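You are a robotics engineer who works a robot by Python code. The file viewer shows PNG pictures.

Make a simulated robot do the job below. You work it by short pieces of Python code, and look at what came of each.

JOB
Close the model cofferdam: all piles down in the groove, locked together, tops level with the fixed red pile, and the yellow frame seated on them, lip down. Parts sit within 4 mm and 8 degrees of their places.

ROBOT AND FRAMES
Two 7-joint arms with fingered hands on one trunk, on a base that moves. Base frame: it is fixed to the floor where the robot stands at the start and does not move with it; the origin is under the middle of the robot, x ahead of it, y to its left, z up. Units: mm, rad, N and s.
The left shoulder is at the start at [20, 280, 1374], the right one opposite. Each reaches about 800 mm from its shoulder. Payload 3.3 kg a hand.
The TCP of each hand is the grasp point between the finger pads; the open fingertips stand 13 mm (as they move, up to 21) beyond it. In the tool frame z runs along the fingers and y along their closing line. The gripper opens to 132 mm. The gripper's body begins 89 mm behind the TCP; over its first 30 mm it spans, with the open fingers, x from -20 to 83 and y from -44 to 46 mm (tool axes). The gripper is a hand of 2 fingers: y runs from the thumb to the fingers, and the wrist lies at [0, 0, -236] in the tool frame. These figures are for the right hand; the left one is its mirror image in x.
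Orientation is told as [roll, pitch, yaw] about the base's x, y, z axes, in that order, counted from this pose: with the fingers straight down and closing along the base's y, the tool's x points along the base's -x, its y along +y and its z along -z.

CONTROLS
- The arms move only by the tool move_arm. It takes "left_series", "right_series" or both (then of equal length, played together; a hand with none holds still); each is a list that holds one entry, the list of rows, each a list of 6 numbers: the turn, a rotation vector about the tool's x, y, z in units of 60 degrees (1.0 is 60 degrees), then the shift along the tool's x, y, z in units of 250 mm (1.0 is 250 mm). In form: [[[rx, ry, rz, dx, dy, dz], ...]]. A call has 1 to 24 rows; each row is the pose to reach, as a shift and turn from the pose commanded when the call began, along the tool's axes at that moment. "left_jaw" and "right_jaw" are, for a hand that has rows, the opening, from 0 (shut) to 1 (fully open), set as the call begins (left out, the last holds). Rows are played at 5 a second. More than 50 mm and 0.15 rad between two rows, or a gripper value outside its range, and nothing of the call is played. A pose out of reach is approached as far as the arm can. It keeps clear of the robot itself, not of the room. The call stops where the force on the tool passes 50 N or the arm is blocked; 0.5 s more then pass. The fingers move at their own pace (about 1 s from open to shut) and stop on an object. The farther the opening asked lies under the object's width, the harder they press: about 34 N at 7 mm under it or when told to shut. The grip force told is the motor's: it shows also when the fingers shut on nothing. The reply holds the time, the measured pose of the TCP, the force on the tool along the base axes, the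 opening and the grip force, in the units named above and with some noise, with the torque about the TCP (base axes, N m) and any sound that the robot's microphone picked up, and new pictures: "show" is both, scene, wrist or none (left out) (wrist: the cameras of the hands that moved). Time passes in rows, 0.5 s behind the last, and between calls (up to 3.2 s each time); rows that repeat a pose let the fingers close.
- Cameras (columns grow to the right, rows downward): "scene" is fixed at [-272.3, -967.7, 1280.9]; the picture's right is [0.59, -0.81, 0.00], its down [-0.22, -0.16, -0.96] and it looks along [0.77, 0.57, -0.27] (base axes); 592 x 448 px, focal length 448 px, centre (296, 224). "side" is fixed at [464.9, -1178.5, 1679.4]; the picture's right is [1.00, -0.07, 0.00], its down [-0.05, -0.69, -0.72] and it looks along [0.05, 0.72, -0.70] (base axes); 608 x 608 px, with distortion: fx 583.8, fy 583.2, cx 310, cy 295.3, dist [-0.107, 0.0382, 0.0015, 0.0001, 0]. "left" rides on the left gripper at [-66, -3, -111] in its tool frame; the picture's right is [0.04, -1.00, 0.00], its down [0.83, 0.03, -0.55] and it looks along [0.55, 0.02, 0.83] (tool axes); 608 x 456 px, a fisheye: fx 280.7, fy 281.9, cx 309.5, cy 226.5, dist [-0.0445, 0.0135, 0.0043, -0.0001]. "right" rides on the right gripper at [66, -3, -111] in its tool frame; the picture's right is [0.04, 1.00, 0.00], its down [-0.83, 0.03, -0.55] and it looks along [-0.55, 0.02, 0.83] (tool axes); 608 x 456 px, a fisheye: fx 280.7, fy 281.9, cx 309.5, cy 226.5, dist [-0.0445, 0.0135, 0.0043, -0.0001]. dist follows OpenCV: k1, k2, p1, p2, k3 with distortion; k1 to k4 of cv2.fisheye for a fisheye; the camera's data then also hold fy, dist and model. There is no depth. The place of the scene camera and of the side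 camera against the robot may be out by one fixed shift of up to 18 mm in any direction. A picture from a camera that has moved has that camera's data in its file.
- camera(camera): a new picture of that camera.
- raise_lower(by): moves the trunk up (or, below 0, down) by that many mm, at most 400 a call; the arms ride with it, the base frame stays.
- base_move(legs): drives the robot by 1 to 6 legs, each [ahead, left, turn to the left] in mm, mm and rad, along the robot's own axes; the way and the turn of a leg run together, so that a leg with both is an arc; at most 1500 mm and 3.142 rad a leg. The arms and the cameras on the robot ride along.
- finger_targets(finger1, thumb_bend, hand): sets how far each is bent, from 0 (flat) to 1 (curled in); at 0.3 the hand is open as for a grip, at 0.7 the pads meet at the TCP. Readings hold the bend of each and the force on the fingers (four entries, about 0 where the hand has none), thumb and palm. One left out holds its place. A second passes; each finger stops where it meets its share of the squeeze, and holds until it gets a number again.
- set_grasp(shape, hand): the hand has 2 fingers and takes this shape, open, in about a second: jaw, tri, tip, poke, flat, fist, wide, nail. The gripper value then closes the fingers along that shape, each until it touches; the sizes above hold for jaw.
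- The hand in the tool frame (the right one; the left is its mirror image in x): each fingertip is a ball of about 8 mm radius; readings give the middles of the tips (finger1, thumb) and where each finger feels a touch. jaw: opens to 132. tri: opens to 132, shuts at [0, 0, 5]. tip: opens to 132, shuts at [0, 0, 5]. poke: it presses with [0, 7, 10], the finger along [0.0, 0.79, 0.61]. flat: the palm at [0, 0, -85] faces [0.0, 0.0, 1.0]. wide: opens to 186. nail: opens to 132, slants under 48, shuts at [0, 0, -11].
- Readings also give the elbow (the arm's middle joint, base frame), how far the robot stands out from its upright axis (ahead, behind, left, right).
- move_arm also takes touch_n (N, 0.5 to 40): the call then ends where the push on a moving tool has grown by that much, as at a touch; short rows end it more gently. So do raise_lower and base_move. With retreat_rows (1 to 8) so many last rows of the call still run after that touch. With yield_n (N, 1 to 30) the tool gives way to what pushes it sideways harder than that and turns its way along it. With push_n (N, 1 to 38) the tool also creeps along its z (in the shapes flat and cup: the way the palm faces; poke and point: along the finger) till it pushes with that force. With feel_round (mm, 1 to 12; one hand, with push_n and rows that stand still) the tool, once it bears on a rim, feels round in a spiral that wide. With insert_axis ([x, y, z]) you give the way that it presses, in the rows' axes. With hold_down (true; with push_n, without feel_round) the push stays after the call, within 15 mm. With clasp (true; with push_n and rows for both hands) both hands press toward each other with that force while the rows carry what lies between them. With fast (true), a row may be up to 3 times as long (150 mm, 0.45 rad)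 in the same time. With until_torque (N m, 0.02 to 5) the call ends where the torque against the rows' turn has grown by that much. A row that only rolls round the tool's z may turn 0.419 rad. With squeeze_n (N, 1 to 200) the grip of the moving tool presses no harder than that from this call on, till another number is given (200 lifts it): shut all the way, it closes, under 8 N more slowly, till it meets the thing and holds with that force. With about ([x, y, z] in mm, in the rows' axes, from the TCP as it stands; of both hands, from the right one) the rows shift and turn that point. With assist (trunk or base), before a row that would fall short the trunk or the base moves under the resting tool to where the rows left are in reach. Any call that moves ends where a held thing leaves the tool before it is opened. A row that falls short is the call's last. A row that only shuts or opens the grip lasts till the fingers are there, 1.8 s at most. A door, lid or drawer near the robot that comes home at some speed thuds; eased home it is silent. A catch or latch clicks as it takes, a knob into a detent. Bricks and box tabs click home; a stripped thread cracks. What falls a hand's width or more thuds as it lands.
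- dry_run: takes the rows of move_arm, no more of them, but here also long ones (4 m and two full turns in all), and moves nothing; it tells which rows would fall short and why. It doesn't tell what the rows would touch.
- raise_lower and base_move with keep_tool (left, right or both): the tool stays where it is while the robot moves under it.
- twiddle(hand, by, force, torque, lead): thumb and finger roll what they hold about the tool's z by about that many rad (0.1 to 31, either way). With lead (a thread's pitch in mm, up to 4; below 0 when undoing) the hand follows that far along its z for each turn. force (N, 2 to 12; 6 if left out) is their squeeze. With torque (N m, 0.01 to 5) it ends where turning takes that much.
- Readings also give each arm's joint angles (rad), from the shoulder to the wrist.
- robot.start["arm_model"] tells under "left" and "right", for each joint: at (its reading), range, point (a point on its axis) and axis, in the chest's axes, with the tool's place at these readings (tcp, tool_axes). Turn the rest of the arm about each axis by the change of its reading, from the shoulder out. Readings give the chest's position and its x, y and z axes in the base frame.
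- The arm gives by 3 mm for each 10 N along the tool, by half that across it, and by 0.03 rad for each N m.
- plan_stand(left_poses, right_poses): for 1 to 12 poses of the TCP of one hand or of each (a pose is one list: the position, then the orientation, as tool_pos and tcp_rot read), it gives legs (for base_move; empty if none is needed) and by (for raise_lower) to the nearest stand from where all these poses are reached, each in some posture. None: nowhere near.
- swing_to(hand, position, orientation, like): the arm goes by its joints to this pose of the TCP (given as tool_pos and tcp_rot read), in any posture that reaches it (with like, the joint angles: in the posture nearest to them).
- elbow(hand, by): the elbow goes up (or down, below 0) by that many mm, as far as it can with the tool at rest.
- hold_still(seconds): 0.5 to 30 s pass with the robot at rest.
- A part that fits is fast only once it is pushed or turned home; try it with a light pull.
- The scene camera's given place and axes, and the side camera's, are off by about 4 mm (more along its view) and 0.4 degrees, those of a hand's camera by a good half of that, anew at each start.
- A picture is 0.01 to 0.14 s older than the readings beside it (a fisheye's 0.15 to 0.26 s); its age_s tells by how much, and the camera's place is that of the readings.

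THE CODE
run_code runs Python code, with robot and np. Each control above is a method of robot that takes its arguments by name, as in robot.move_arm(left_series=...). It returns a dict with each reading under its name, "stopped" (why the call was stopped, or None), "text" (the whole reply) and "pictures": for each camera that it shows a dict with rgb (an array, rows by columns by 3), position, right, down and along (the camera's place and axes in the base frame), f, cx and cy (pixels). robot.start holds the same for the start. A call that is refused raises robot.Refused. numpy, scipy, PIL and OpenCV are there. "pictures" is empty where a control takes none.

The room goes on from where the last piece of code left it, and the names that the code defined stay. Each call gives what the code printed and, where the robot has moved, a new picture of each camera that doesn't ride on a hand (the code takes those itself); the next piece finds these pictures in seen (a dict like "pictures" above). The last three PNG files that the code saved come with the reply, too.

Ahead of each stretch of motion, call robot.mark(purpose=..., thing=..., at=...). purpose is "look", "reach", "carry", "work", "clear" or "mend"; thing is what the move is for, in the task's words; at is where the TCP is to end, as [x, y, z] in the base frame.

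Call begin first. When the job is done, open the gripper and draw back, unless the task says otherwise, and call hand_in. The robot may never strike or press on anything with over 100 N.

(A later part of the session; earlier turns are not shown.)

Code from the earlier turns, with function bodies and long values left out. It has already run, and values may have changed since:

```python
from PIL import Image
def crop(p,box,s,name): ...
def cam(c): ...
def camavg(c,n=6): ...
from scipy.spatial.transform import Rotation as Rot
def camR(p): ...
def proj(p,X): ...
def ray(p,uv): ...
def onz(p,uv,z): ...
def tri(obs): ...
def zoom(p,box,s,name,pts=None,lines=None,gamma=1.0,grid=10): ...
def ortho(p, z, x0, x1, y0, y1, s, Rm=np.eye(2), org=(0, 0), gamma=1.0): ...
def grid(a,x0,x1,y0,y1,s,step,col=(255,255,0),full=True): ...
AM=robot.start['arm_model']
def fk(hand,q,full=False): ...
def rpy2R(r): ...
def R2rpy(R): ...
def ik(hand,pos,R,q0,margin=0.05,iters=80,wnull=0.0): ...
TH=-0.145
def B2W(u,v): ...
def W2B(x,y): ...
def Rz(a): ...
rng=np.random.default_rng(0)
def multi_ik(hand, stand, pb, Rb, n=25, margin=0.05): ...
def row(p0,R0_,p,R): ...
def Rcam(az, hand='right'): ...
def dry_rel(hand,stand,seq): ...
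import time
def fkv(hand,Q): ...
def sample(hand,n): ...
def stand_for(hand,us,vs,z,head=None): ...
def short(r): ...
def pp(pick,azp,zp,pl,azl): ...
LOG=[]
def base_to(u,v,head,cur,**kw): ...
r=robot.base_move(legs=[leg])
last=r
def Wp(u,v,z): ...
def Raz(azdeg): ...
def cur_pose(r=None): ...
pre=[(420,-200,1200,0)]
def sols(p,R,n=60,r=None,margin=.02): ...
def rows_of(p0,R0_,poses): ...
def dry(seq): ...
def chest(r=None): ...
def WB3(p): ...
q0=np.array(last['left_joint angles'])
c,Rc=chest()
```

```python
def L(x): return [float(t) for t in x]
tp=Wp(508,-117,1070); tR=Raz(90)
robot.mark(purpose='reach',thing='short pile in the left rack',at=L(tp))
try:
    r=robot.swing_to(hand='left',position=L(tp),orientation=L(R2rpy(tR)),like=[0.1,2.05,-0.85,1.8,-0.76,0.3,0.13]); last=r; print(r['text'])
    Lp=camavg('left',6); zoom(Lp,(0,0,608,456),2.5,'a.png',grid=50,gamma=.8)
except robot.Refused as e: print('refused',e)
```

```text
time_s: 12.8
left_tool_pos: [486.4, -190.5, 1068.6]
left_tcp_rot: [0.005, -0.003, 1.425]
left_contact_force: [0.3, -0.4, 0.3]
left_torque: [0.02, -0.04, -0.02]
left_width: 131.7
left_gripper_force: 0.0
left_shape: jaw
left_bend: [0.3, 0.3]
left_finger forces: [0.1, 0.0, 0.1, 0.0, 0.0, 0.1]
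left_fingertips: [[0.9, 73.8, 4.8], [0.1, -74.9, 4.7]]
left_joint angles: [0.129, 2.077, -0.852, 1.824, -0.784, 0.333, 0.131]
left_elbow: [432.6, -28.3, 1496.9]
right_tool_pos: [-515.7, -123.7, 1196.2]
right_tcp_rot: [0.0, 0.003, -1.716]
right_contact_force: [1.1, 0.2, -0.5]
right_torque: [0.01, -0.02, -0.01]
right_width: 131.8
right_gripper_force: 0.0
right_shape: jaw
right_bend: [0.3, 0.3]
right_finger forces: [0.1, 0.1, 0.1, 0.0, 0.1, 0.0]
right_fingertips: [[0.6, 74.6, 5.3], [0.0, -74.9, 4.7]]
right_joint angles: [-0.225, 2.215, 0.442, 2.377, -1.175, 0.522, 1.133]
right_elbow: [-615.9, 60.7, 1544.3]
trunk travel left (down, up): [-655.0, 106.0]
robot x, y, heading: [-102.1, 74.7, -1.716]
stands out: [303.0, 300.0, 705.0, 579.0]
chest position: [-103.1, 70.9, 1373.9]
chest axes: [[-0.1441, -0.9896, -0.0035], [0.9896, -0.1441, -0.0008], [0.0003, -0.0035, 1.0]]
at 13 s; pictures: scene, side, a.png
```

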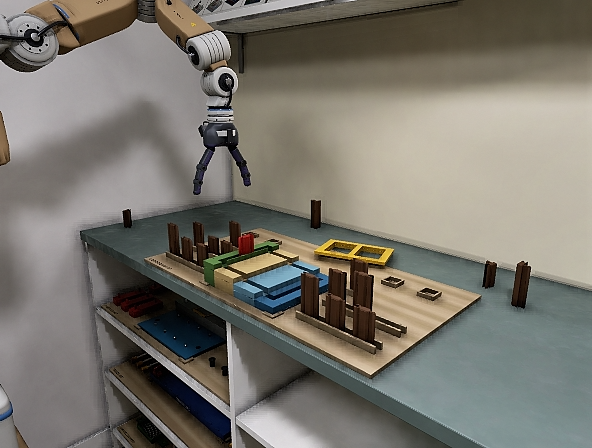

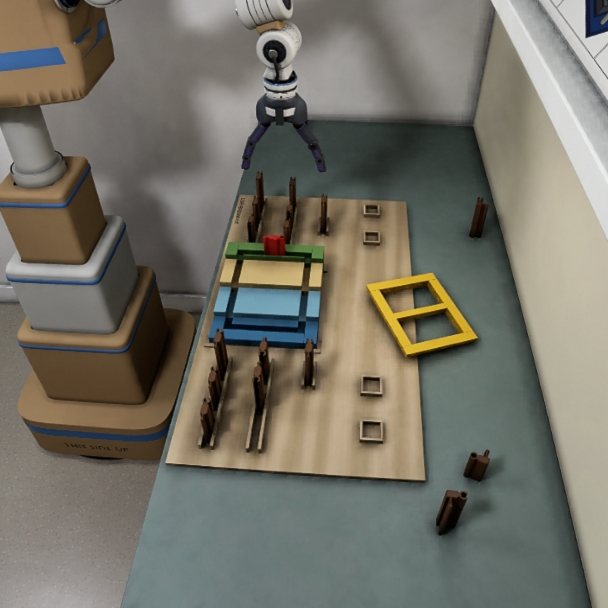

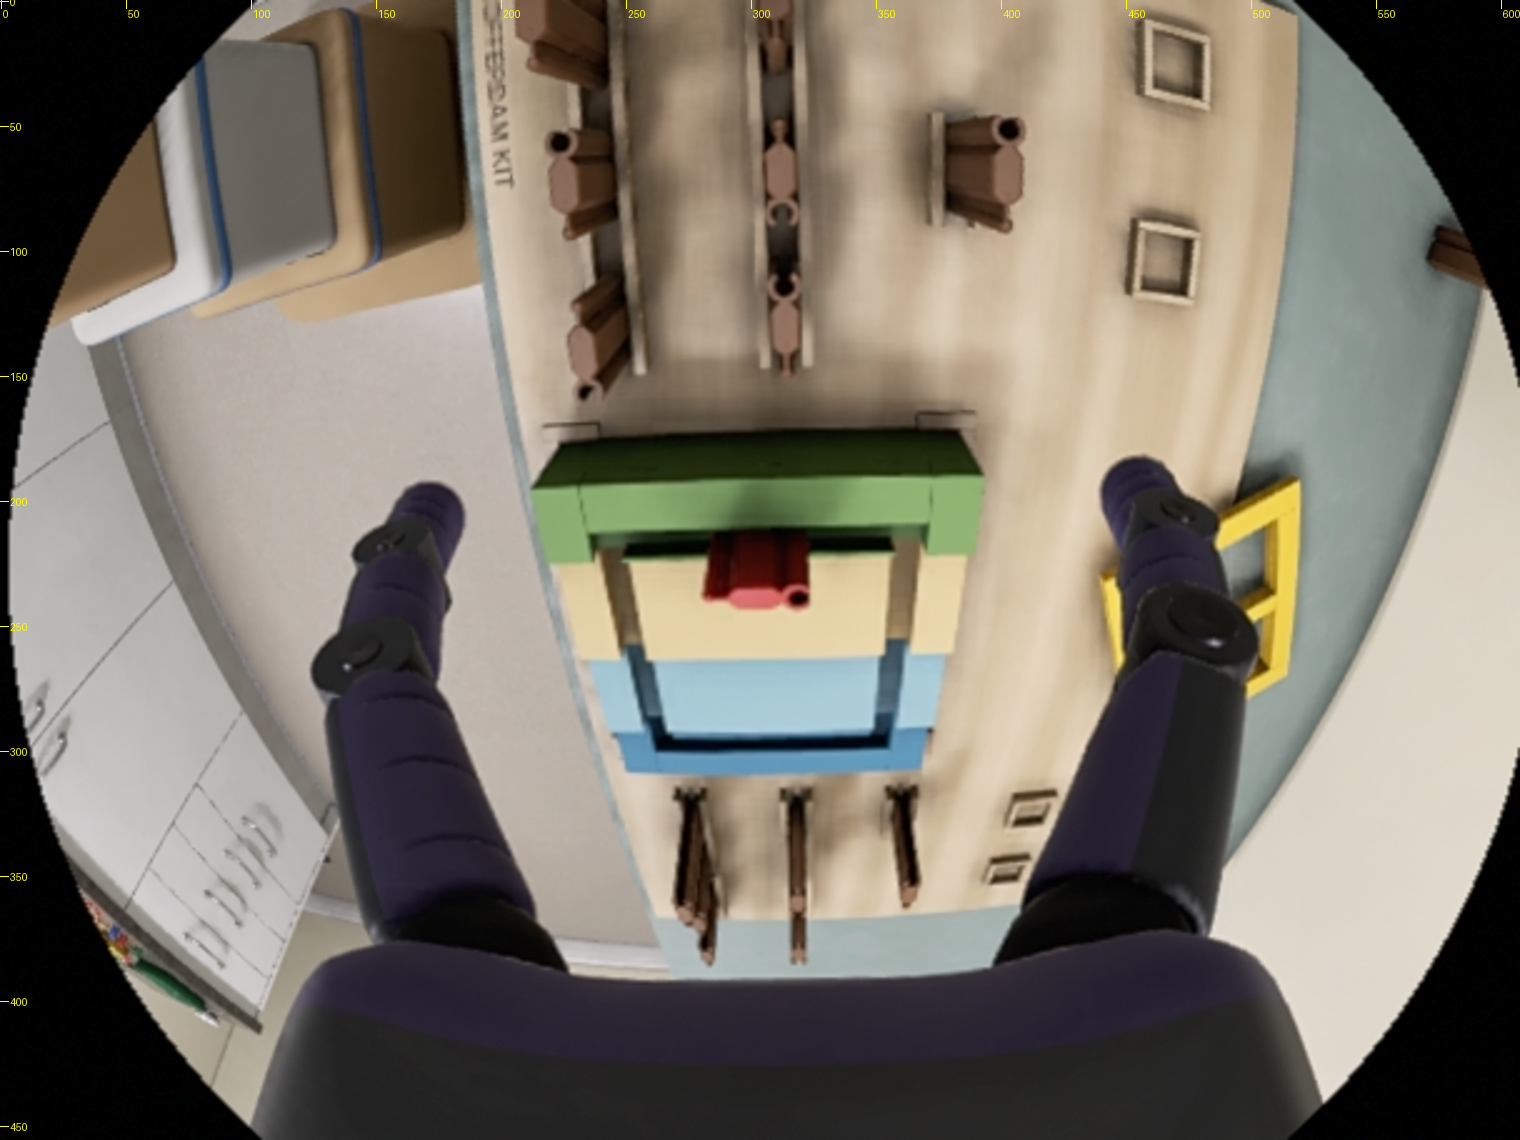

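```python
rs=[robot.camera(camera='left') for i in range(12)]
print(rs[0].keys())
np.set_printoptions(precision=4)
print(np.array([x['pictures']['left']['position'] for x in rs]).std(0), np.array([x['pictures']['left']['along'] for x in rs]).std(0))
if 'left_tool_pos' in rs[0]:
    print(np.array([x['left_tool_pos']+x['left_tcp_rot']+x['left_contact_force']+[x['time_s']] for x in rs]))
print(np.array([x['pictures']['left']['rgb'].astype(float) for x in rs]).std(0)[100:300,250:350].mean())
np.set_printoptions(precision=2)
RB=Rz(TH)[:2,:2]
def bortho(p,z,u0,u1,v0,v1,s,step=10,gamma=.7,full=False): return grid(ortho(p,z,u0,u1,v0,v1,s,RB,gamma=gamma),u0,u1,v0,v1,s,step,full=full)
Lp=camavg('left',12)
Image.fromarray(np.hstack([bortho(Lp,932,485,530,-150,-25,10),bortho(Lp,944,410,455,-150,-25,10),bortho(Lp,956,560,605,-150,-25,10)])).save('a.png')
bortho(Lp,931,380,600,-260,-170,6).save('b.png')
bortho(Lp,974,460,530,-240,-190,16).save('c.png')
```

```text
dict_keys(['stopped', 'text', 'taken', 'pictures'])
[0. 0. 0.] [0. 0. 0.]
5.1332085433530965
at 13 s; pictures: a.png, b.png, c.png
```

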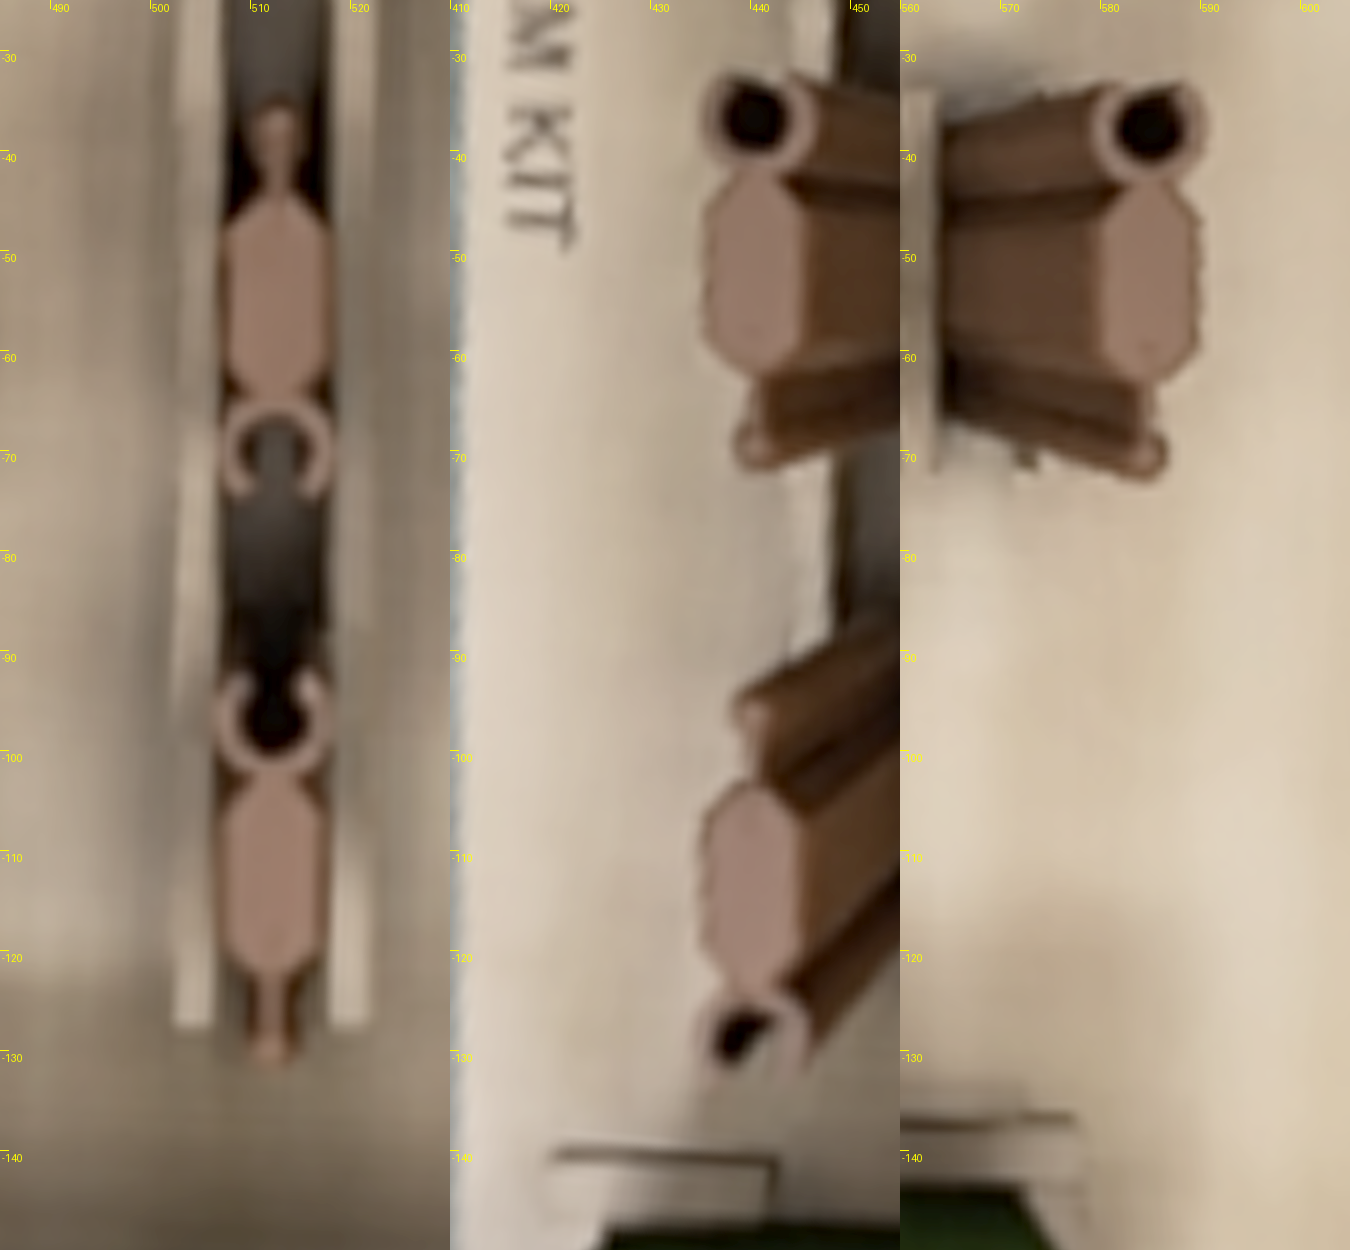

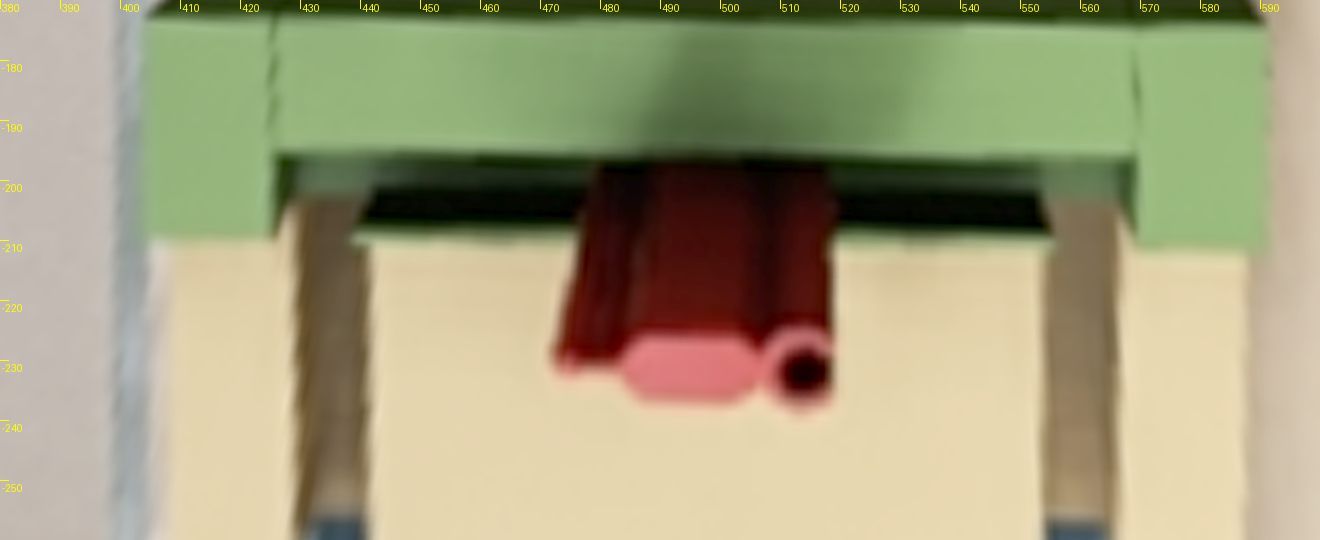

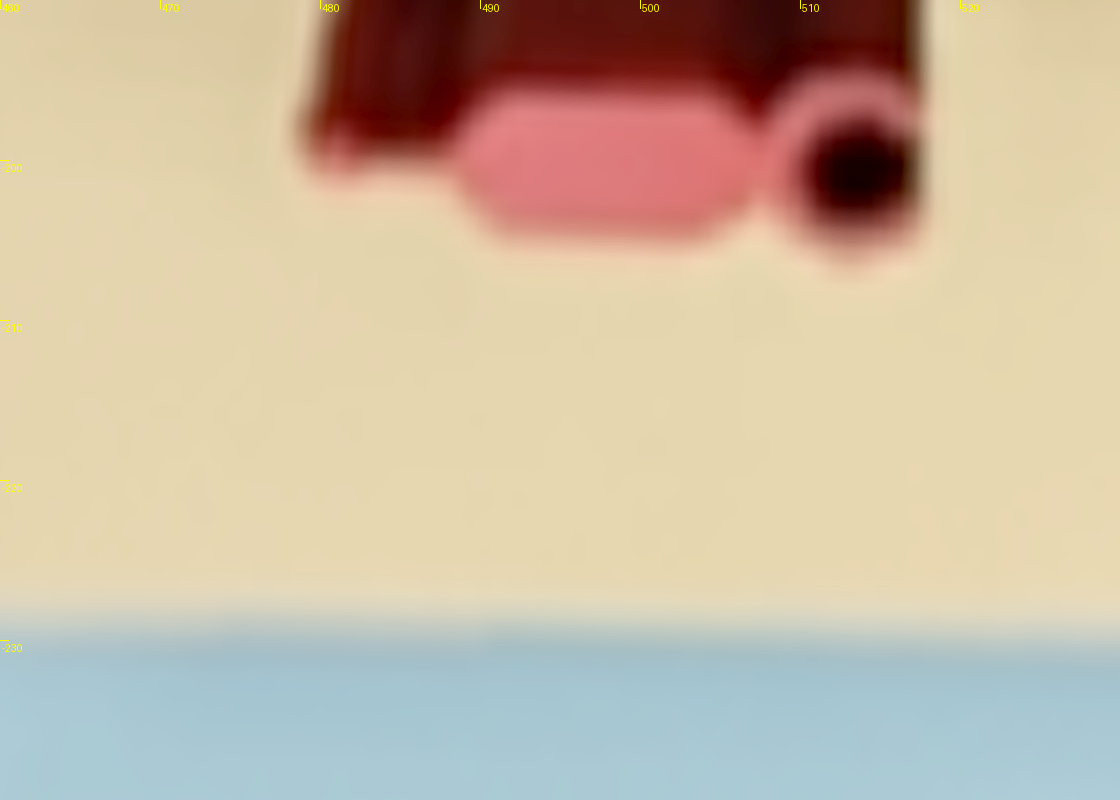

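```python
PICS={}
def snap(name,n=8,c='left'):
    p=camavg(c,n); p['tp']=np.array(last['left_tool_pos'],float); p['tR']=rpy2R(last['left_tcp_rot']); p['base']=list(last['robot x, y, heading'])
    p['tips']=np.array(last['left_fingertips']); p['width']=last['left_width']; PICS[name]=p; return p
snap('f0',12)
cmd=[tp.copy(),tR.copy()]
def brief(r):
    p,R=cur_pose(r); az=np.degrees(np.arctan2(-R[1,0],-R[0,0])-TH)
    return 't=%.1f uvz=%s az=%.2f tilt=%s F=%s w=%.1f g=%.1f q=%s stop=%s'%(r['time_s'],WB3(p),az,np.round(np.degrees(np.r_[W2B(*R[:2,2])]),2),np.round(r['left_contact_force'],1),r['left_width'],r['left_gripper_force'],np.round(r['left_joint angles'],2),r['stopped'])
KN=('time_s','left_','right_','trunk travel','robot x','stands out','chest ')
def extra(r): return [l for l in r['text'].split('\n') if l.strip() and not l.startswith(KN)]
def play(poses,jaw=None,quiet=False,**kw):
    global last,cmd
    for i in range(0,len(poses),24):
        ch=poses[i:i+24]; a=dict(left_series=[rows_of(cmd[0],cmd[1],ch)],**kw)
        if jaw is not None and i==0: a['left_jaw']=float(jaw)
        r=robot.move_arm(**a); last=r; LOG.append((a,r))
        if not quiet: print(brief(r),extra(r) or '')
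        if r['stopped']:
            cmd=list(cur_pose(r)); return r
        cmd=[np.array(ch[-1][0],float),ch[-1][1]]
    return r
def mkpath(wps,step=42.,astep=0.135,rnd=25.,ease=True):
    # wps: list of (p,R); corners rounded; returns row poses
    P=[cmd[0]]+[np.array(w[0],float) for w in wps]; Rl=[cmd[1]]+[w[1] for w in wps]
    V=[np.zeros(3)]
    for R in Rl[1:]:
        rv=Rot.from_matrix(cmd[1].T@R).as_rotvec(); a=np.linalg.norm(rv)
        if a>1e-6: rv=min([rv/a*(a+2*np.pi*k) for k in (-1,0,1)],key=lambda t:np.linalg.norm(t-V[-1]))
        V.append(rv)
    X=np.c_[np.array(P),np.array(V)]; D=[X[0]]
    for i in range(1,len(X)-1):
        l0=np.linalg.norm(X[i,:3]-X[i-1,:3]); l1=np.linalg.norm(X[i+1,:3]-X[i,:3])
        a=X[i]+(X[i-1]-X[i])*min(.5,rnd/max(l0,1e-6)); b=X[i]+(X[i+1]-X[i])*min(.5,rnd/max(l1,1e-6))
        for t in np.linspace(0,1,9): D.append((1-t)**2*a+2*t*(1-t)*X[i]+t*t*b)
    D.append(X[-1]); D=np.array(D); d=np.diff(D,axis=0)
    s=np.r_[0,np.cumsum(np.maximum(np.linalg.norm(d[:,:3],axis=1)/step,np.linalg.norm(d[:,3:],axis=1)/astep)+1e-9)]
    S=s[-1]
    if ease and S>1.0:
        n=int(np.ceil(S+1.0)); w=np.ones(n); w[0]=.55; w[-1]=.45
    else: n=max(1,int(np.ceil(S))); w=np.ones(n)
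    ss=np.cumsum(w)/w.sum()*S
    Y=np.stack([np.interp(ss,s,D[:,k]) for k in range(6)],1)
    return [(y[:3],cmd[1]@Rot.from_rotvec(y[3:]).as_matrix()) for y in Y]
def PW(u,v,z,az): return (Wp(u,v,z),Raz(az))
robot.mark(purpose='reach',thing='short pile in the left rack',at=L(Wp(512,-114.5,955)))
play(mkpath([PW(512,-114.5,955,90)],step=35),jaw=40/132)
p=snap('f1',12); zoom(p,(0,0,608,456),2.5,'a.png',grid=50,gamma=.8); print(last['left_fingertips'])
zoom(p,(270,100,350,230),10,'b.png',gamma=.7)
```

```text
t=15.1 uvz=[ 513.21 -114.35  954.6 ] az=89.95 tilt=[-0.29  0.17] F=[-0.6  0.2 -0.6] w=40.1 g=0.1 q=[ 0.01  1.75 -0.85  1.62 -0.72  0.15  0.03] stop=None ["left joints allow a turn about the tool's z of: [3.665, -2.967]"]
[[0.6, 27.9, 5.5], [0.3, -28.8, 5.2]]
at 15 s; pictures: scene, side, a.png, b.png
```

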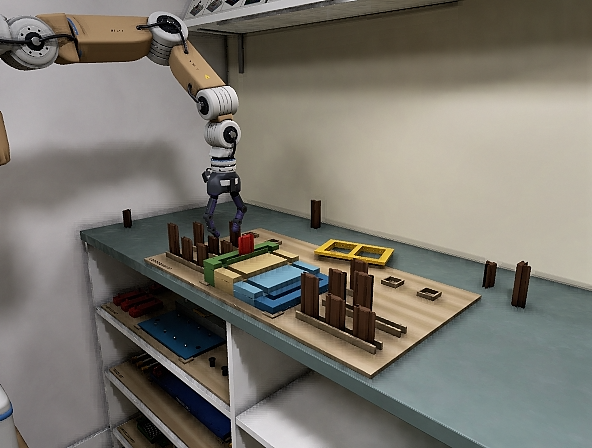

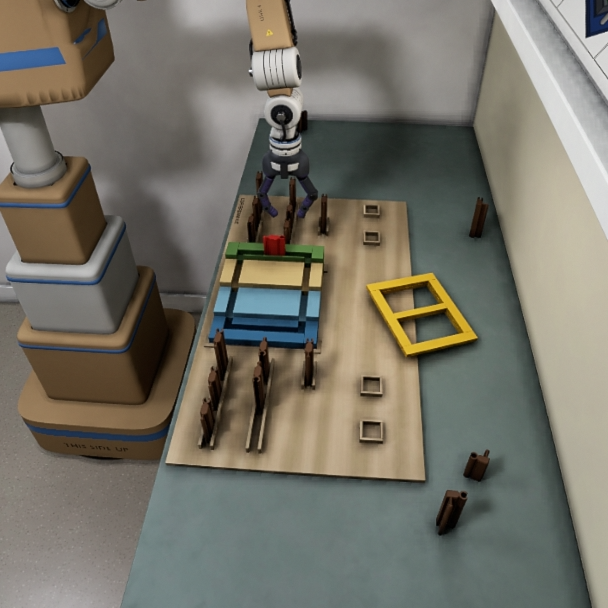

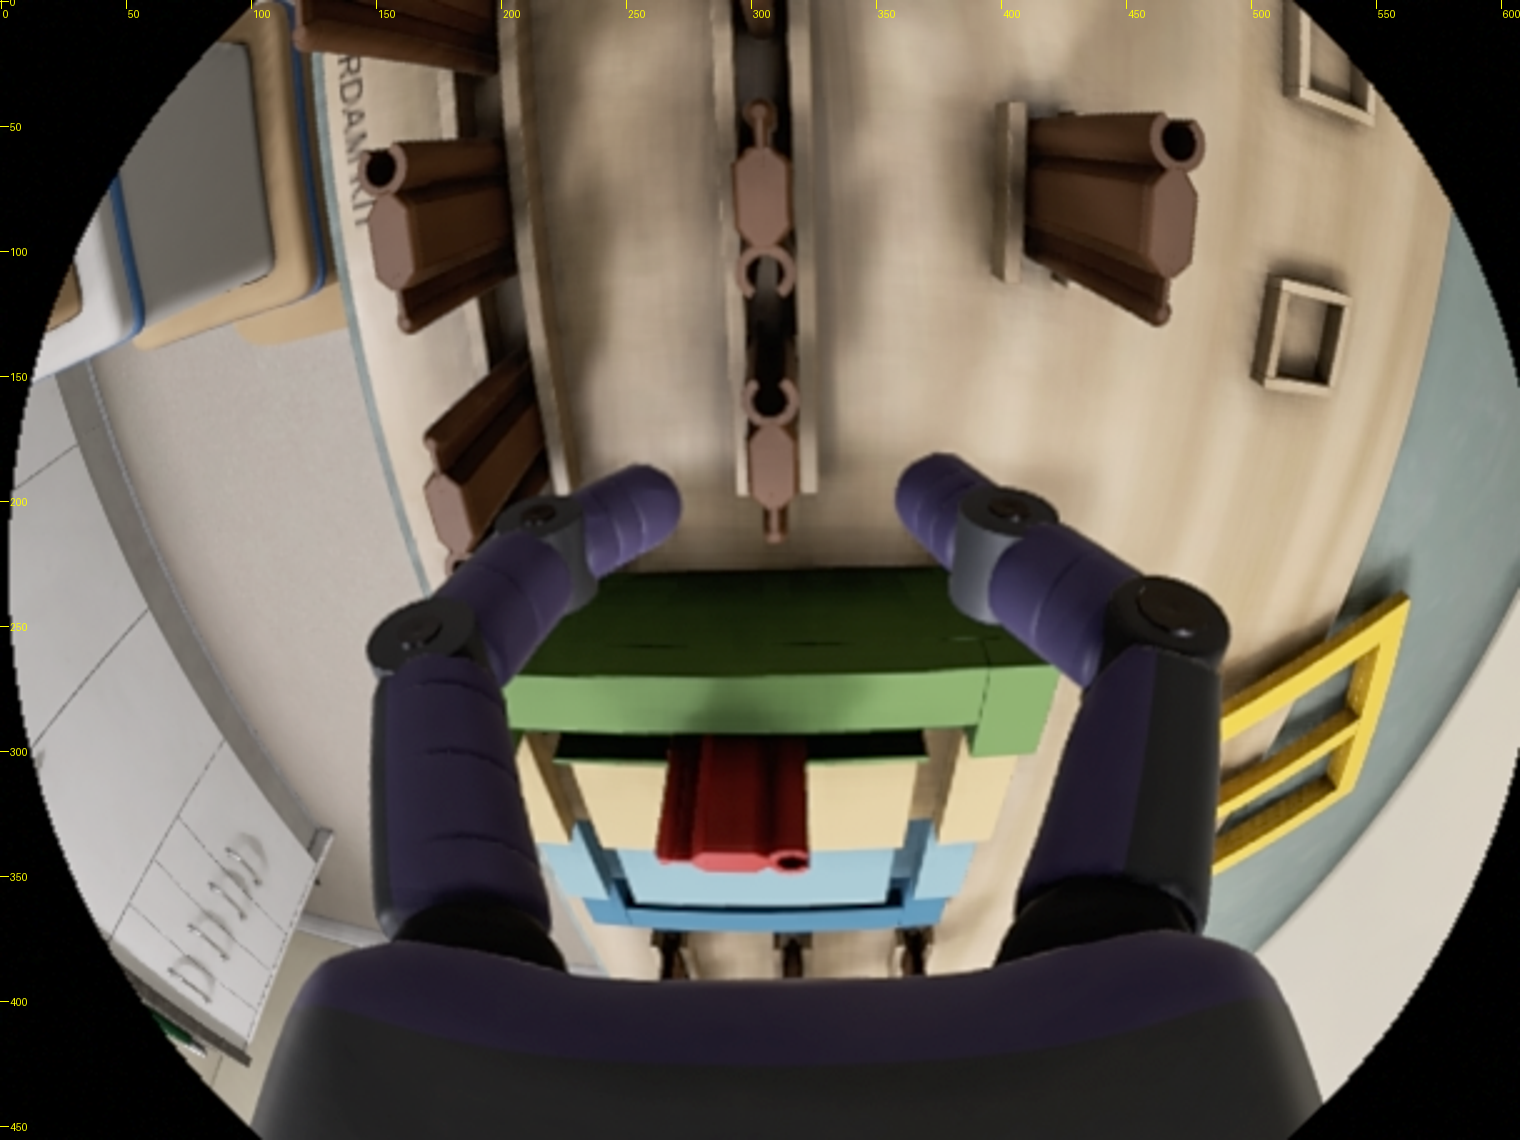

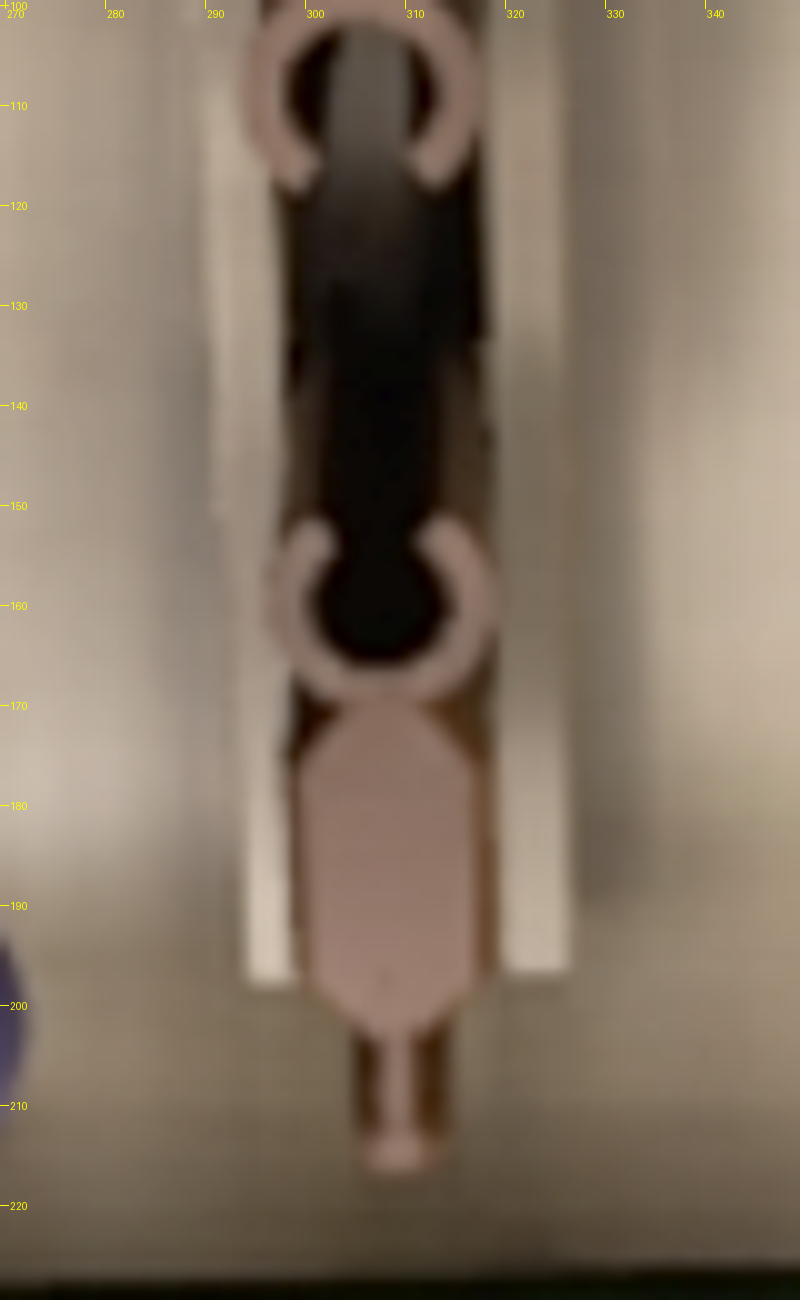

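```python
p0_=PICS['f0']; p1_=PICS['f1']
for k,o in {'f sock':[(p0_,(313.2,114.2)),(p1_,(307.3,159.8))],'b sock':[(p0_,(224,56.5)),(p1_,(151.8,67))],'g sock':[(p0_,(403.3,51.3)),(p1_,(471.7,56))],'red sock':[(p0_,(318.5,238.3)),(p1_,(315.7,344.3))],'green':[(p0_,(393.1,189.1)),(p1_,(422.7,265.3))]}.items():
    X,r_=tri(o); print(k,WB3(X),r_)
Image.fromarray(np.hstack([bortho(p1_,922,502,524,-135,-88,24,step=2),bortho(p1_,922,502,524,-80,-33,24,step=2),bortho(p1_,946,574,600,-78,-31,24,step=2)])).save('a.png')
```

```text
f sock [512.06 -97.88 926.93] [array([-0.3, -0. ]), array([0.5, 0.1])]
b sock [439.75 -36.5  940.47] [array([ 0. , -0.1]), array([0. , 0.2])]
g sock [586.86 -37.48 950.7 ] [array([0. , 0.2]), array([-0. , -0.4])]
red sock [ 513.02 -205.96  965.8 ] [array([-0.3, -0. ]), array([0.5, 0. ])]
green [ 591.8  -176.77  924.87] [array([-0.9,  0.4]), array([ 1.3, -0.5])]
at 15 s; pictures: a.png
```

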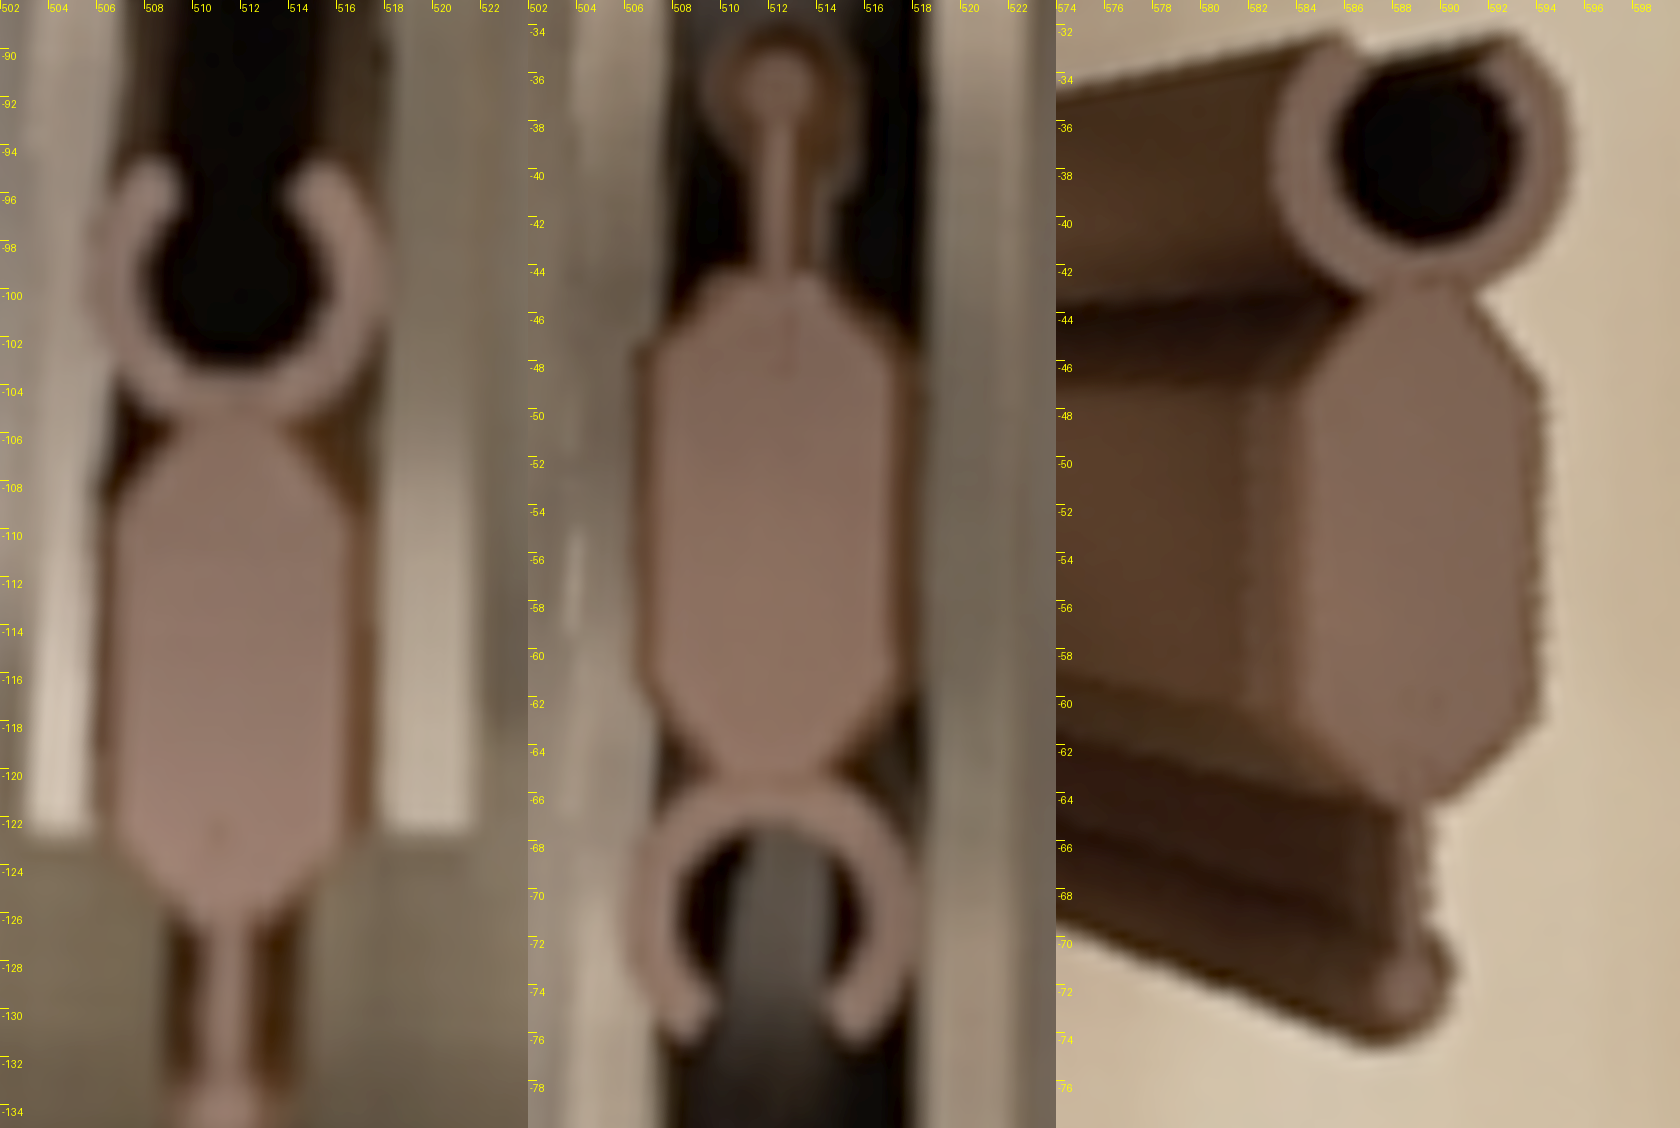

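```python
src=r'''
import numpy as np, cv2, scipy.sparse as sps, scipy.sparse.linalg as spl
SP=dict(p=33.6,xa=-9.3,xb=-5.9,xc=7.2,xd=11.2,ht=4.85,hf=5.7,he=2.1,wt=0.7,wf=1.4,rt=1.5,rb=2.9,ro=5.9,ri=3.8,sa=0.62,tp=3.0,tb=4.0,cb=-5.0,cc=1.5,cw=5.0)
def pile_mesh(kind,Lh,sp,depth=None):
    """origin: top face, middle (straight) or corner point; socket at +x. Returns quads, normals, labels(part,facet,band), top flags"""
    Q=[];K=[];p2=sp['p']/2; D=Lh if depth is None else min(depth,Lh)
    def prism(part,top,full,tp,skip=()):
        top=np.array(top,float); full=np.array(full,float); n=len(top)
        zend=-(Lh-tp) if D>=Lh else -D
        nb=max(1,int(round((D-3)/12.))); zs=np.linspace(-tp,zend,nb+1)
        rings=[(top,0.)]+[(full,z) for z in zs]+([(top,-Lh)] if D>=Lh else [])
        for b in range(len(rings)-1):
            (A,za),(B,zb)=rings[b],rings[b+1]
            for i in range(n):
                if i in skip: continue
                j=(i+1)%n
                Q.append([[*A[i],za],[*B[i],zb],[*B[j],zb],[*A[j],za]]); K.append((part,i,b))
    def cap(part,i,pts):
        Q.append([[*q,0.] for q in pts]); K.append((part,i,-1))
    ht,hf,he=sp['ht'],sp['hf'],sp['he']; d=hf-ht
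    if kind=='s':
        xs=[sp['xa'],sp['xb'],(sp['xb']+sp['xc'])/2,sp['xc'],sp['xd']]; hs=[he,ht,ht,ht,he]
        f=lambda h,e,da:[(xs[0]-da,-e),(xs[1],-h),(xs[3],-h),(xs[4],-e),(xs[4],e),(xs[3],h),(xs[1],h),(xs[0]-da,e)]
        Rb=np.eye(2); x0=sp['xa']
    else:
        cb=sp['cb']; cc=sp['cc']
        xs=[cb,cb+cc,(cb+sp['xc'])/2,sp['xc'],sp['xd']]; hs=[ht-cc,ht,ht,ht,he]
        f=lambda h,e,da:[(xs[0]-da,-(h-cc)),(xs[1]-da,-h),(xs[3],-h),(xs[4],-e),(xs[4],e),(xs[3],h),(xs[1]-da,h),(xs[0]-da,h-cc)]
        Rb=np.array([[0,-1.],[1,0]]); x0=-ht
    prism(0,f(ht,he,0),f(hf,he+d,0.3 if kind=='s' else d),sp['tp'],skip=(3,))
    for i in range(4): cap(0,i,[(xs[i],-hs[i]),(xs[i+1],-hs[i+1]),(xs[i+1],hs[i+1]),(xs[i],hs[i])])
    def bulb(r,w):
        a0=np.arcsin(min(.95,w/r)); a=np.linspace(a0,2*np.pi-a0,11)
        return np.array([(x0,w)]+[(-p2+r*np.cos(t),r*np.sin(t)) for t in a]+[(x0,-w)])@Rb.T
    bt=bulb(sp['rt'],sp['wt']); prism(1,bt,bulb(sp['rb'],sp['wf']),sp['tb'],skip=(12,))
    cap(1,0,[bt[0],bt[1],bt[11],bt[12]])
    for i in range(1,6): cap(1,1,[bt[i],bt[i+1],bt[11-i],bt[12-i]])
    a=np.linspace(sp['sa'],2*np.pi-sp['sa'],15); n=len(a)
    o=[(p2+sp['ro']*np.cos(t),sp['ro']*np.sin(t)) for t in a]; ii=[(p2+sp['ri']*np.cos(t),sp['ri']*np.sin(t)) for t in a]
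    prism(2,o+ii[::-1],o+ii[::-1],3.0)
    for i in range(n-1): cap(2,i//3,[o[i],o[i+1],ii[i+1],ii[i]])
    return np.array(Q),K
def render(pic,objs,box,S,proj):
    """objs: list of dict(Q world quads, lab ids, top flags, layer). label image"""
    H=(box[3]-box[1])*S; W=(box[2]-box[0])*S; im=np.zeros((H,W),np.uint16); o=np.array(pic['position'],float)
    Q=np.concatenate([b['Q'] for b in objs]); lab=np.concatenate([b['lab'] for b in objs]); top=np.concatenate([b['top'] for b in objs])
    lay=np.concatenate([np.full(len(b['Q']),b['layer']) for b in objs]); up=np.concatenate([np.tile(b['up'],(len(b['Q']),1)) for b in objs])
    c=Q.mean(1); N=np.cross(Q[:,2]-Q[:,0],Q[:,3]-Q[:,1]); w=o-c
    vis=top|(np.einsum('ni,ni->n',N,w)>0)
    hd=np.linalg.norm(w-up*np.einsum('ni,ni->n',w,up)[:,None],axis=1)
    idx=np.nonzero(vis)[0]; idx=idx[np.lexsort((-hd[idx],top[idx],lay[idx]))]
    uv=proj(pic,Q[idx].reshape(-1,3)).reshape(-1,4,2)
    P=np.round(((uv+.5-np.array(box[:2]))*S-.5)*16).astype(np.int32)
    for k,i in enumerate(idx): cv2.fillConvexPoly(im,P[k],int(lab[i]),8,4)
    return im
'''
open('pm.py','w').write(src); exec(src)
CAM=dict(dt=np.zeros(3),dr=np.zeros(3))   # mount correction in the tool frame
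def fix(p,cam=None):
    cam=cam or CAM; q=dict(p); tR=p['tR']; dR=tR@Rot.from_rotvec(cam['dr']).as_matrix()@tR.T
    q['position']=np.array(p['position'],float)+tR@cam['dt']
    for k in ('right','down','along'): q[k]=dR@np.array(p[k],float)
    return q
def finger_mask(p,rad=9.5):
    m=np.zeros(p['rgb'].shape[:2],np.uint8); o=np.array(p['position'],float)
    for t in p['tips']:
        sg=np.sign(t[1]); ang=np.radians(np.interp(p['width'],[10,40,132],[42,33,-5]))
        for s in np.arange(0,44,3.):
            X=p['tp']+p['tR']@(t+s*np.array([0,sg*np.sin(ang),-np.cos(ang)])); uv=proj(p,X)[0]
            r_=(rad+(3.5 if s>18 else 0))/np.linalg.norm(X-o)*p['f']
            cv2.circle(m,(int(uv[0]*16),int(uv[1]*16)),int(r_*16),1,-1,8,4)
    return m>0
def obj_pose(x):
    # x: u,v,ztop,yaw(deg, bench), tilt about own x, own y (deg)
    return Wp(*x[:3]),Rz(np.radians(x[3])+TH)@Rot.from_rotvec(np.radians([x[4],x[5],0])).as_matrix()
GAM=1.5; SIG=0.85
class View:
    def __init__(s,pic,objs,sp,S=5,pad=3,mask=None):
        s.pic=pic; s.S=S; s.meta=objs; s.labs={}; s.mesh(sp)
        act=[k for k,o in enumerate(objs) if o.get('fit',True)]
        uv=np.concatenate([proj(pic,s.world(k,objs[k]['x'])['Q'].reshape(-1,3)) for k in act]); Hh,Ww=pic['rgb'].shape[:2]
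        s.box=(max(0,int(uv[:,0].min())-10),max(0,int(uv[:,1].min())-10),min(Ww,int(uv[:,0].max())+11),min(Hh,int(uv[:,1].max())+11))
        b=s.box; s.h,s.w=b[3]-b[1],b[2]-b[0]; s.I=255*(pic['rgb'][b[1]:b[3],b[0]:b[2]].astype(np.float32)/255)**GAM
        fm=finger_mask(pic) if 'tips' in pic else np.zeros((Hh,Ww),bool)
        if mask is not None: fm=fm|mask
        s.ok=~fm[b[1]:b[3],b[0]:b[2]]; s.pad=pad; s.act=act
        def g1(n):
            k=cv2.getGaussianKernel(7,SIG).ravel(); M=sps.diags([np.full(n-abs(i-3),k[i]) for i in range(7)],[i-3 for i in range(7)]); return M
        s.G=sps.kron(g1(s.h),g1(s.w)).tocsr()
        def b1(n,c=6):
            m=(n-1)//c+2; t=np.arange(n)/c; i=t.astype(int); f=t-i
            return sps.csr_matrix((np.r_[1-f,f],(np.r_[np.arange(n),np.arange(n)],np.r_[i,i+1])),shape=(n,m))
        By,Bx=b1(s.h),b1(s.w); s.B=sps.kron(By,Bx).tocsr(); my,mx=By.shape[1],Bx.shape[1]
        D=lambda n:sps.diags([-np.ones(n-1),np.ones(n-1)],[0,1],shape=(n-1,n))
        Db=sps.vstack([sps.kron(D(my),sps.eye(mx)),sps.kron(sps.eye(my),D(mx))]); s.Rb=0.5*(Db.T@Db)+1e-4*sps.eye(my*mx)
        nl=len(s.labs); rows=[]
        for (k,pt,i,bd),l in s.labs.items():
            for key,wt in ([((k,pt,i,bd+1),1.5 if bd>0 else .25),((k,pt,i+1,bd),.3 if pt else .05)] if bd>=0 else [((k,pt,i+1,-1),2.),((k,pt+1,0,-1),1.5),((k,2,2,-1),1.5 if (pt,i)==(0,3) else 0)]):
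                if key in s.labs and wt and key!=(k,pt,i,bd): rows.append((l-1,s.labs[key]-1,wt**.5))
        rows=np.array(rows); m=len(rows)
        Dl=sps.csr_matrix((np.r_[rows[:,2],-rows[:,2]],(np.r_[np.arange(m),np.arange(m)],np.r_[rows[:,0],rows[:,1]].astype(int))),shape=(m,nl))
        s.Rl=Dl.T@Dl+1e-3*sps.eye(nl); s.wr=np.ones(s.h*s.w)
    def mesh(s,sp):
        s.M=[]
        for k,o in enumerate(s.meta):
            Q,K=pile_mesh(o['kind'],o['L'],sp,o.get('depth'))
            s.M.append((Q,np.array([s.labs.setdefault((k,)+t,len(s.labs)+1) for t in K]),np.array([t[2]<0 for t in K])))
    def world(s,k,x):
        t,R=obj_pose(x); Q,lab,top=s.M[k]
        return dict(Q=Q@R.T+t,lab=lab,top=top,layer=s.meta[k].get('layer',0),up=R[:,2])
    def lab(s,xs): return render(s.pic,[s.world(k,x) for k,x in enumerate(xs)],s.box,s.S,proj)
    def solve(s,xs):
        im=s.lab(xs); S=s.S; n=s.h*s.w; nl=len(s.labs)
        pi=(np.arange(s.h*S)[:,None]//S*s.w+np.arange(s.w*S)[None,:]//S); nz=im>0
        C=sps.csr_matrix((np.full(nz.sum(),1./S/S),(pi[nz],im[nz].astype(int)-1)),shape=(n,nl)); c0=1-np.asarray(C.sum(1)).ravel()
        isact=np.zeros(nl); cut=np.zeros(nl)
        for k in s.act: isact[s.M[k][1]-1]=1
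        reg=cv2.dilate(((C@isact).reshape(s.h,s.w)>.05).astype(np.uint8),np.ones((2*s.pad+1,)*2,np.uint8))>0
        reg&=s.ok; reg[:3]=reg[-3:]=False; reg[:,:3]=reg[:,-3:]=False
        cm=np.zeros((s.h,s.w),np.uint8)
        for k,o in enumerate(s.meta):
            if o.get('depth') and o['depth']<o['L']:
                Qw=s.world(k,xs[k])['Q']; Q=s.M[k][0]; sel=Q[:,1,2]<-o['depth']+1e-3
                ll=np.zeros(nl); ll[s.M[k][1][sel]-1]=1; cm|=((C@ll).reshape(s.h,s.w)>.05).astype(np.uint8)
        if cm.any():
            ll=np.zeros(nl)
            for k,o in enumerate(s.meta):
                Q=s.M[k][0]; keep=Q[:,1,2]>-(o.get('depth') or 1e9)+1e-3; ll[s.M[k][1][keep]-1]=1
            near=cv2.dilate(((C@ll).reshape(s.h,s.w)>.3).astype(np.uint8),np.ones((5,5),np.uint8))>0
            reg&=near|~(cv2.dilate(cm,np.ones((2*s.pad+3,)*2,np.uint8))>0)
        s.reg=reg; s.sel=np.nonzero(reg.ravel())[0]
        A=(s.G@sps.hstack([C,sps.diags(c0)@s.B])).tocsr()[s.sel]; y=s.I.reshape(-1,3)[s.sel]; Rg=sps.block_diag([s.Rl,s.Rb])
        for it in range(2):
            w=s.wr[s.sel]; s.lu=spl.splu((A.T@sps.diags(w)@A+Rg).tocsc()); col=s.lu.solve(A.T@(w[:,None]*y))
            res=y-A@col; e=np.linalg.norm(res,axis=1); s.wr[s.sel]=1/(1+(e/14.)**2)
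        s.A=A; s.w_=w; s.res=res; s.lut=np.vstack([np.zeros(3),col[:nl]]).astype(np.float32); s.bg=(s.B@col[nl:]).reshape(s.h,s.w,3).astype(np.float32)
        s.lut4=np.c_[s.lut,np.r_[1,np.zeros(nl)]].astype(np.float32); s.rms=np.sqrt((res**2).mean())
    def synth(s,xs):
        a=cv2.resize(s.lut4[s.lab(xs)],(s.w,s.h),interpolation=cv2.INTER_AREA)
        return cv2.GaussianBlur(a[...,:3]+a[...,3:]*s.bg,(7,7),SIG)
    def normal(s,Js):
        J=np.stack([j.reshape(-1,3)[s.sel] for j in Js],2); n,_,m=J.shape; w=s.w_
        AtJ=s.A.T@(w[:,None]*J.reshape(n,-1)); Z=s.lu.solve(AtJ).reshape(-1,3,m); AtJ=AtJ.reshape(-1,3,m)
        Hs=np.einsum('ncm,n,nck->mk',J,w,J)-np.einsum('ncm,nck->mk',AtJ,Z); g=np.einsum('ncm,n,nc->m',J,w,s.res)
        return Hs/900.,g/900.
STEP=np.array([.25,.25,.6,1.,.5,.5])
def fit(pics,objs,sp=None,shape=(),iters=6,verbose=False,masks=None):
    """objs: dict(kind,L,x,sig(6; 0=fixed),depth,layer,fit)"""
    sp=dict(sp or SP); xs=[np.array(o['x'],float) for o in objs]; x0=[x.copy() for x in xs]; sp0=dict(sp)
    V=[View(p,objs,sp,mask=None if masks is None else masks[i]) for i,p in enumerate(pics)]
    par=[(k,i) for k,o in enumerate(objs) if o.get('fit',True) for i in range(6) if o['sig'][i]>0]
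    pw=np.array([1/objs[k]['sig'][i]**2 for k,i in par]+[1/(.6 if n!='sa' else .15)**2 for n in shape])
    for it in range(iters):
        Hs=np.diag(pw); g=-pw*np.array([xs[k][i]-x0[k][i] for k,i in par]+[sp[n]-sp0[n] for n in shape])
        for v in V:
            v.mesh(sp); v.solve(xs); Js=[]; sc=2. if it<2 else 1.
            for k,i in par:
                a=[x.copy() for x in xs]; b=[x.copy() for x in xs]; h=STEP[i]*sc; a[k][i]+=h; b[k][i]-=h; Js.append((v.synth(a)-v.synth(b))/(2*h))
            for n in shape:
                h=.2 if n not in('sa','tp','tb') else (.05 if n=='sa' else .6); v.mesh({**sp,n:sp[n]+h}); a=v.synth(xs); v.mesh({**sp,n:sp[n]-h}); Js.append((a-v.synth(xs))/(2*h))
            v.mesh(sp); H1,g1=v.normal(Js); Hs=Hs+H1; g=g+g1
        d=np.linalg.solve(Hs,g)*1.3
        for (k,i),t in zip(par,d): xs[k][i]+=np.clip(t,-5*STEP[i],5*STEP[i])
        for n,t in zip(shape,d[len(par):]): sp[n]+=np.clip(t,-.4,.4)
        if verbose: print(it,[round(float(v.rms),2) for v in V],xs)
        if it>=2 and np.abs(d[:len(par)]/np.array([STEP[i] for k,i in par])).max()<.12 and not shape: break
    sd=np.sqrt(np.diag(np.linalg.inv(Hs))); sds=[np.zeros(6) for o in objs]
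    for (k,i),t in zip(par,sd): sds[k][i]=t
    for v in V: v.mesh(sp); v.solve(xs)
    return dict(x=xs,sd=sds,sp=sp,V=V,rms=[round(float(v.rms),2) for v in V])
def showfit(F,s=6):
    out=[]
    for v in F['V']:
        g=lambda a:(255*np.clip(a/255,0,1)**(0.7/GAM)).astype(np.uint8)
        m=v.synth(F['x']); m[~v.reg]*=.35
        out+= [cv2.resize(g(a),None,fx=s,fy=s,interpolation=cv2.INTER_CUBIC) for a in (v.I,m)]
    return out
def tile(ims,name):
    ims=[np.array(a) for a in ims]; H=max(a.shape[0] for a in ims)
    Image.fromarray(np.hstack([np.pad(a,((0,H-a.shape[0]),(0,4),(0,0))) for a in ims])).save(name)
t=time.time()
Ff=fit([p0_,p1_],[dict(kind='s',L=56,x=[512,-114.6,927,90,0,0],sig=[3,3,3,3,0,0],depth=30)],verbose=True); print(time.time()-t,Ff['sd'])
Fe=fit([p0_,p1_],[dict(kind='s',L=56,x=[512.3,-54,927,270,0,0],sig=[3,3,3,3,0,0],depth=30)]); print(Fe['x'],Fe['rms'])
Fg=fit([p0_,p1_],[dict(kind='s',L=80,x=[586.5,-54.3,951,90,0,0],sig=[3,3,3,3,0,0],depth=30)]); print(Fg['x'],Fg['rms'])
tile(showfit(Ff)[2:]+showfit(Fe)[2:]+showfit(Fg)[2:],'a.png')
```

```text
0 [10.0, 6.92] [array([ 511.89, -114.29,  927.98,   89.51,    0.  ,    0.  ])]
1 [12.09, 6.95] [array([ 511.86, -114.39,  927.77,   89.48,    0.  ,    0.  ])]
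2 [13.25, 7.18] [array([ 511.85, -114.39,  927.75,   89.39,    0.  ,    0.  ])]
0.45101499557495117 [array([0.03, 0.17, 0.45, 0.19, 0.  , 0.  ])]
[array([512.4 , -53.59, 926.85, 269.52,   0.  ,   0.  ])] [12.97, 6.24]
[array([586.31, -54.43, 950.93,  89.63,   0.  ,   0.  ])] [9.73, 6.41]
at 15 s; pictures: a.png
```

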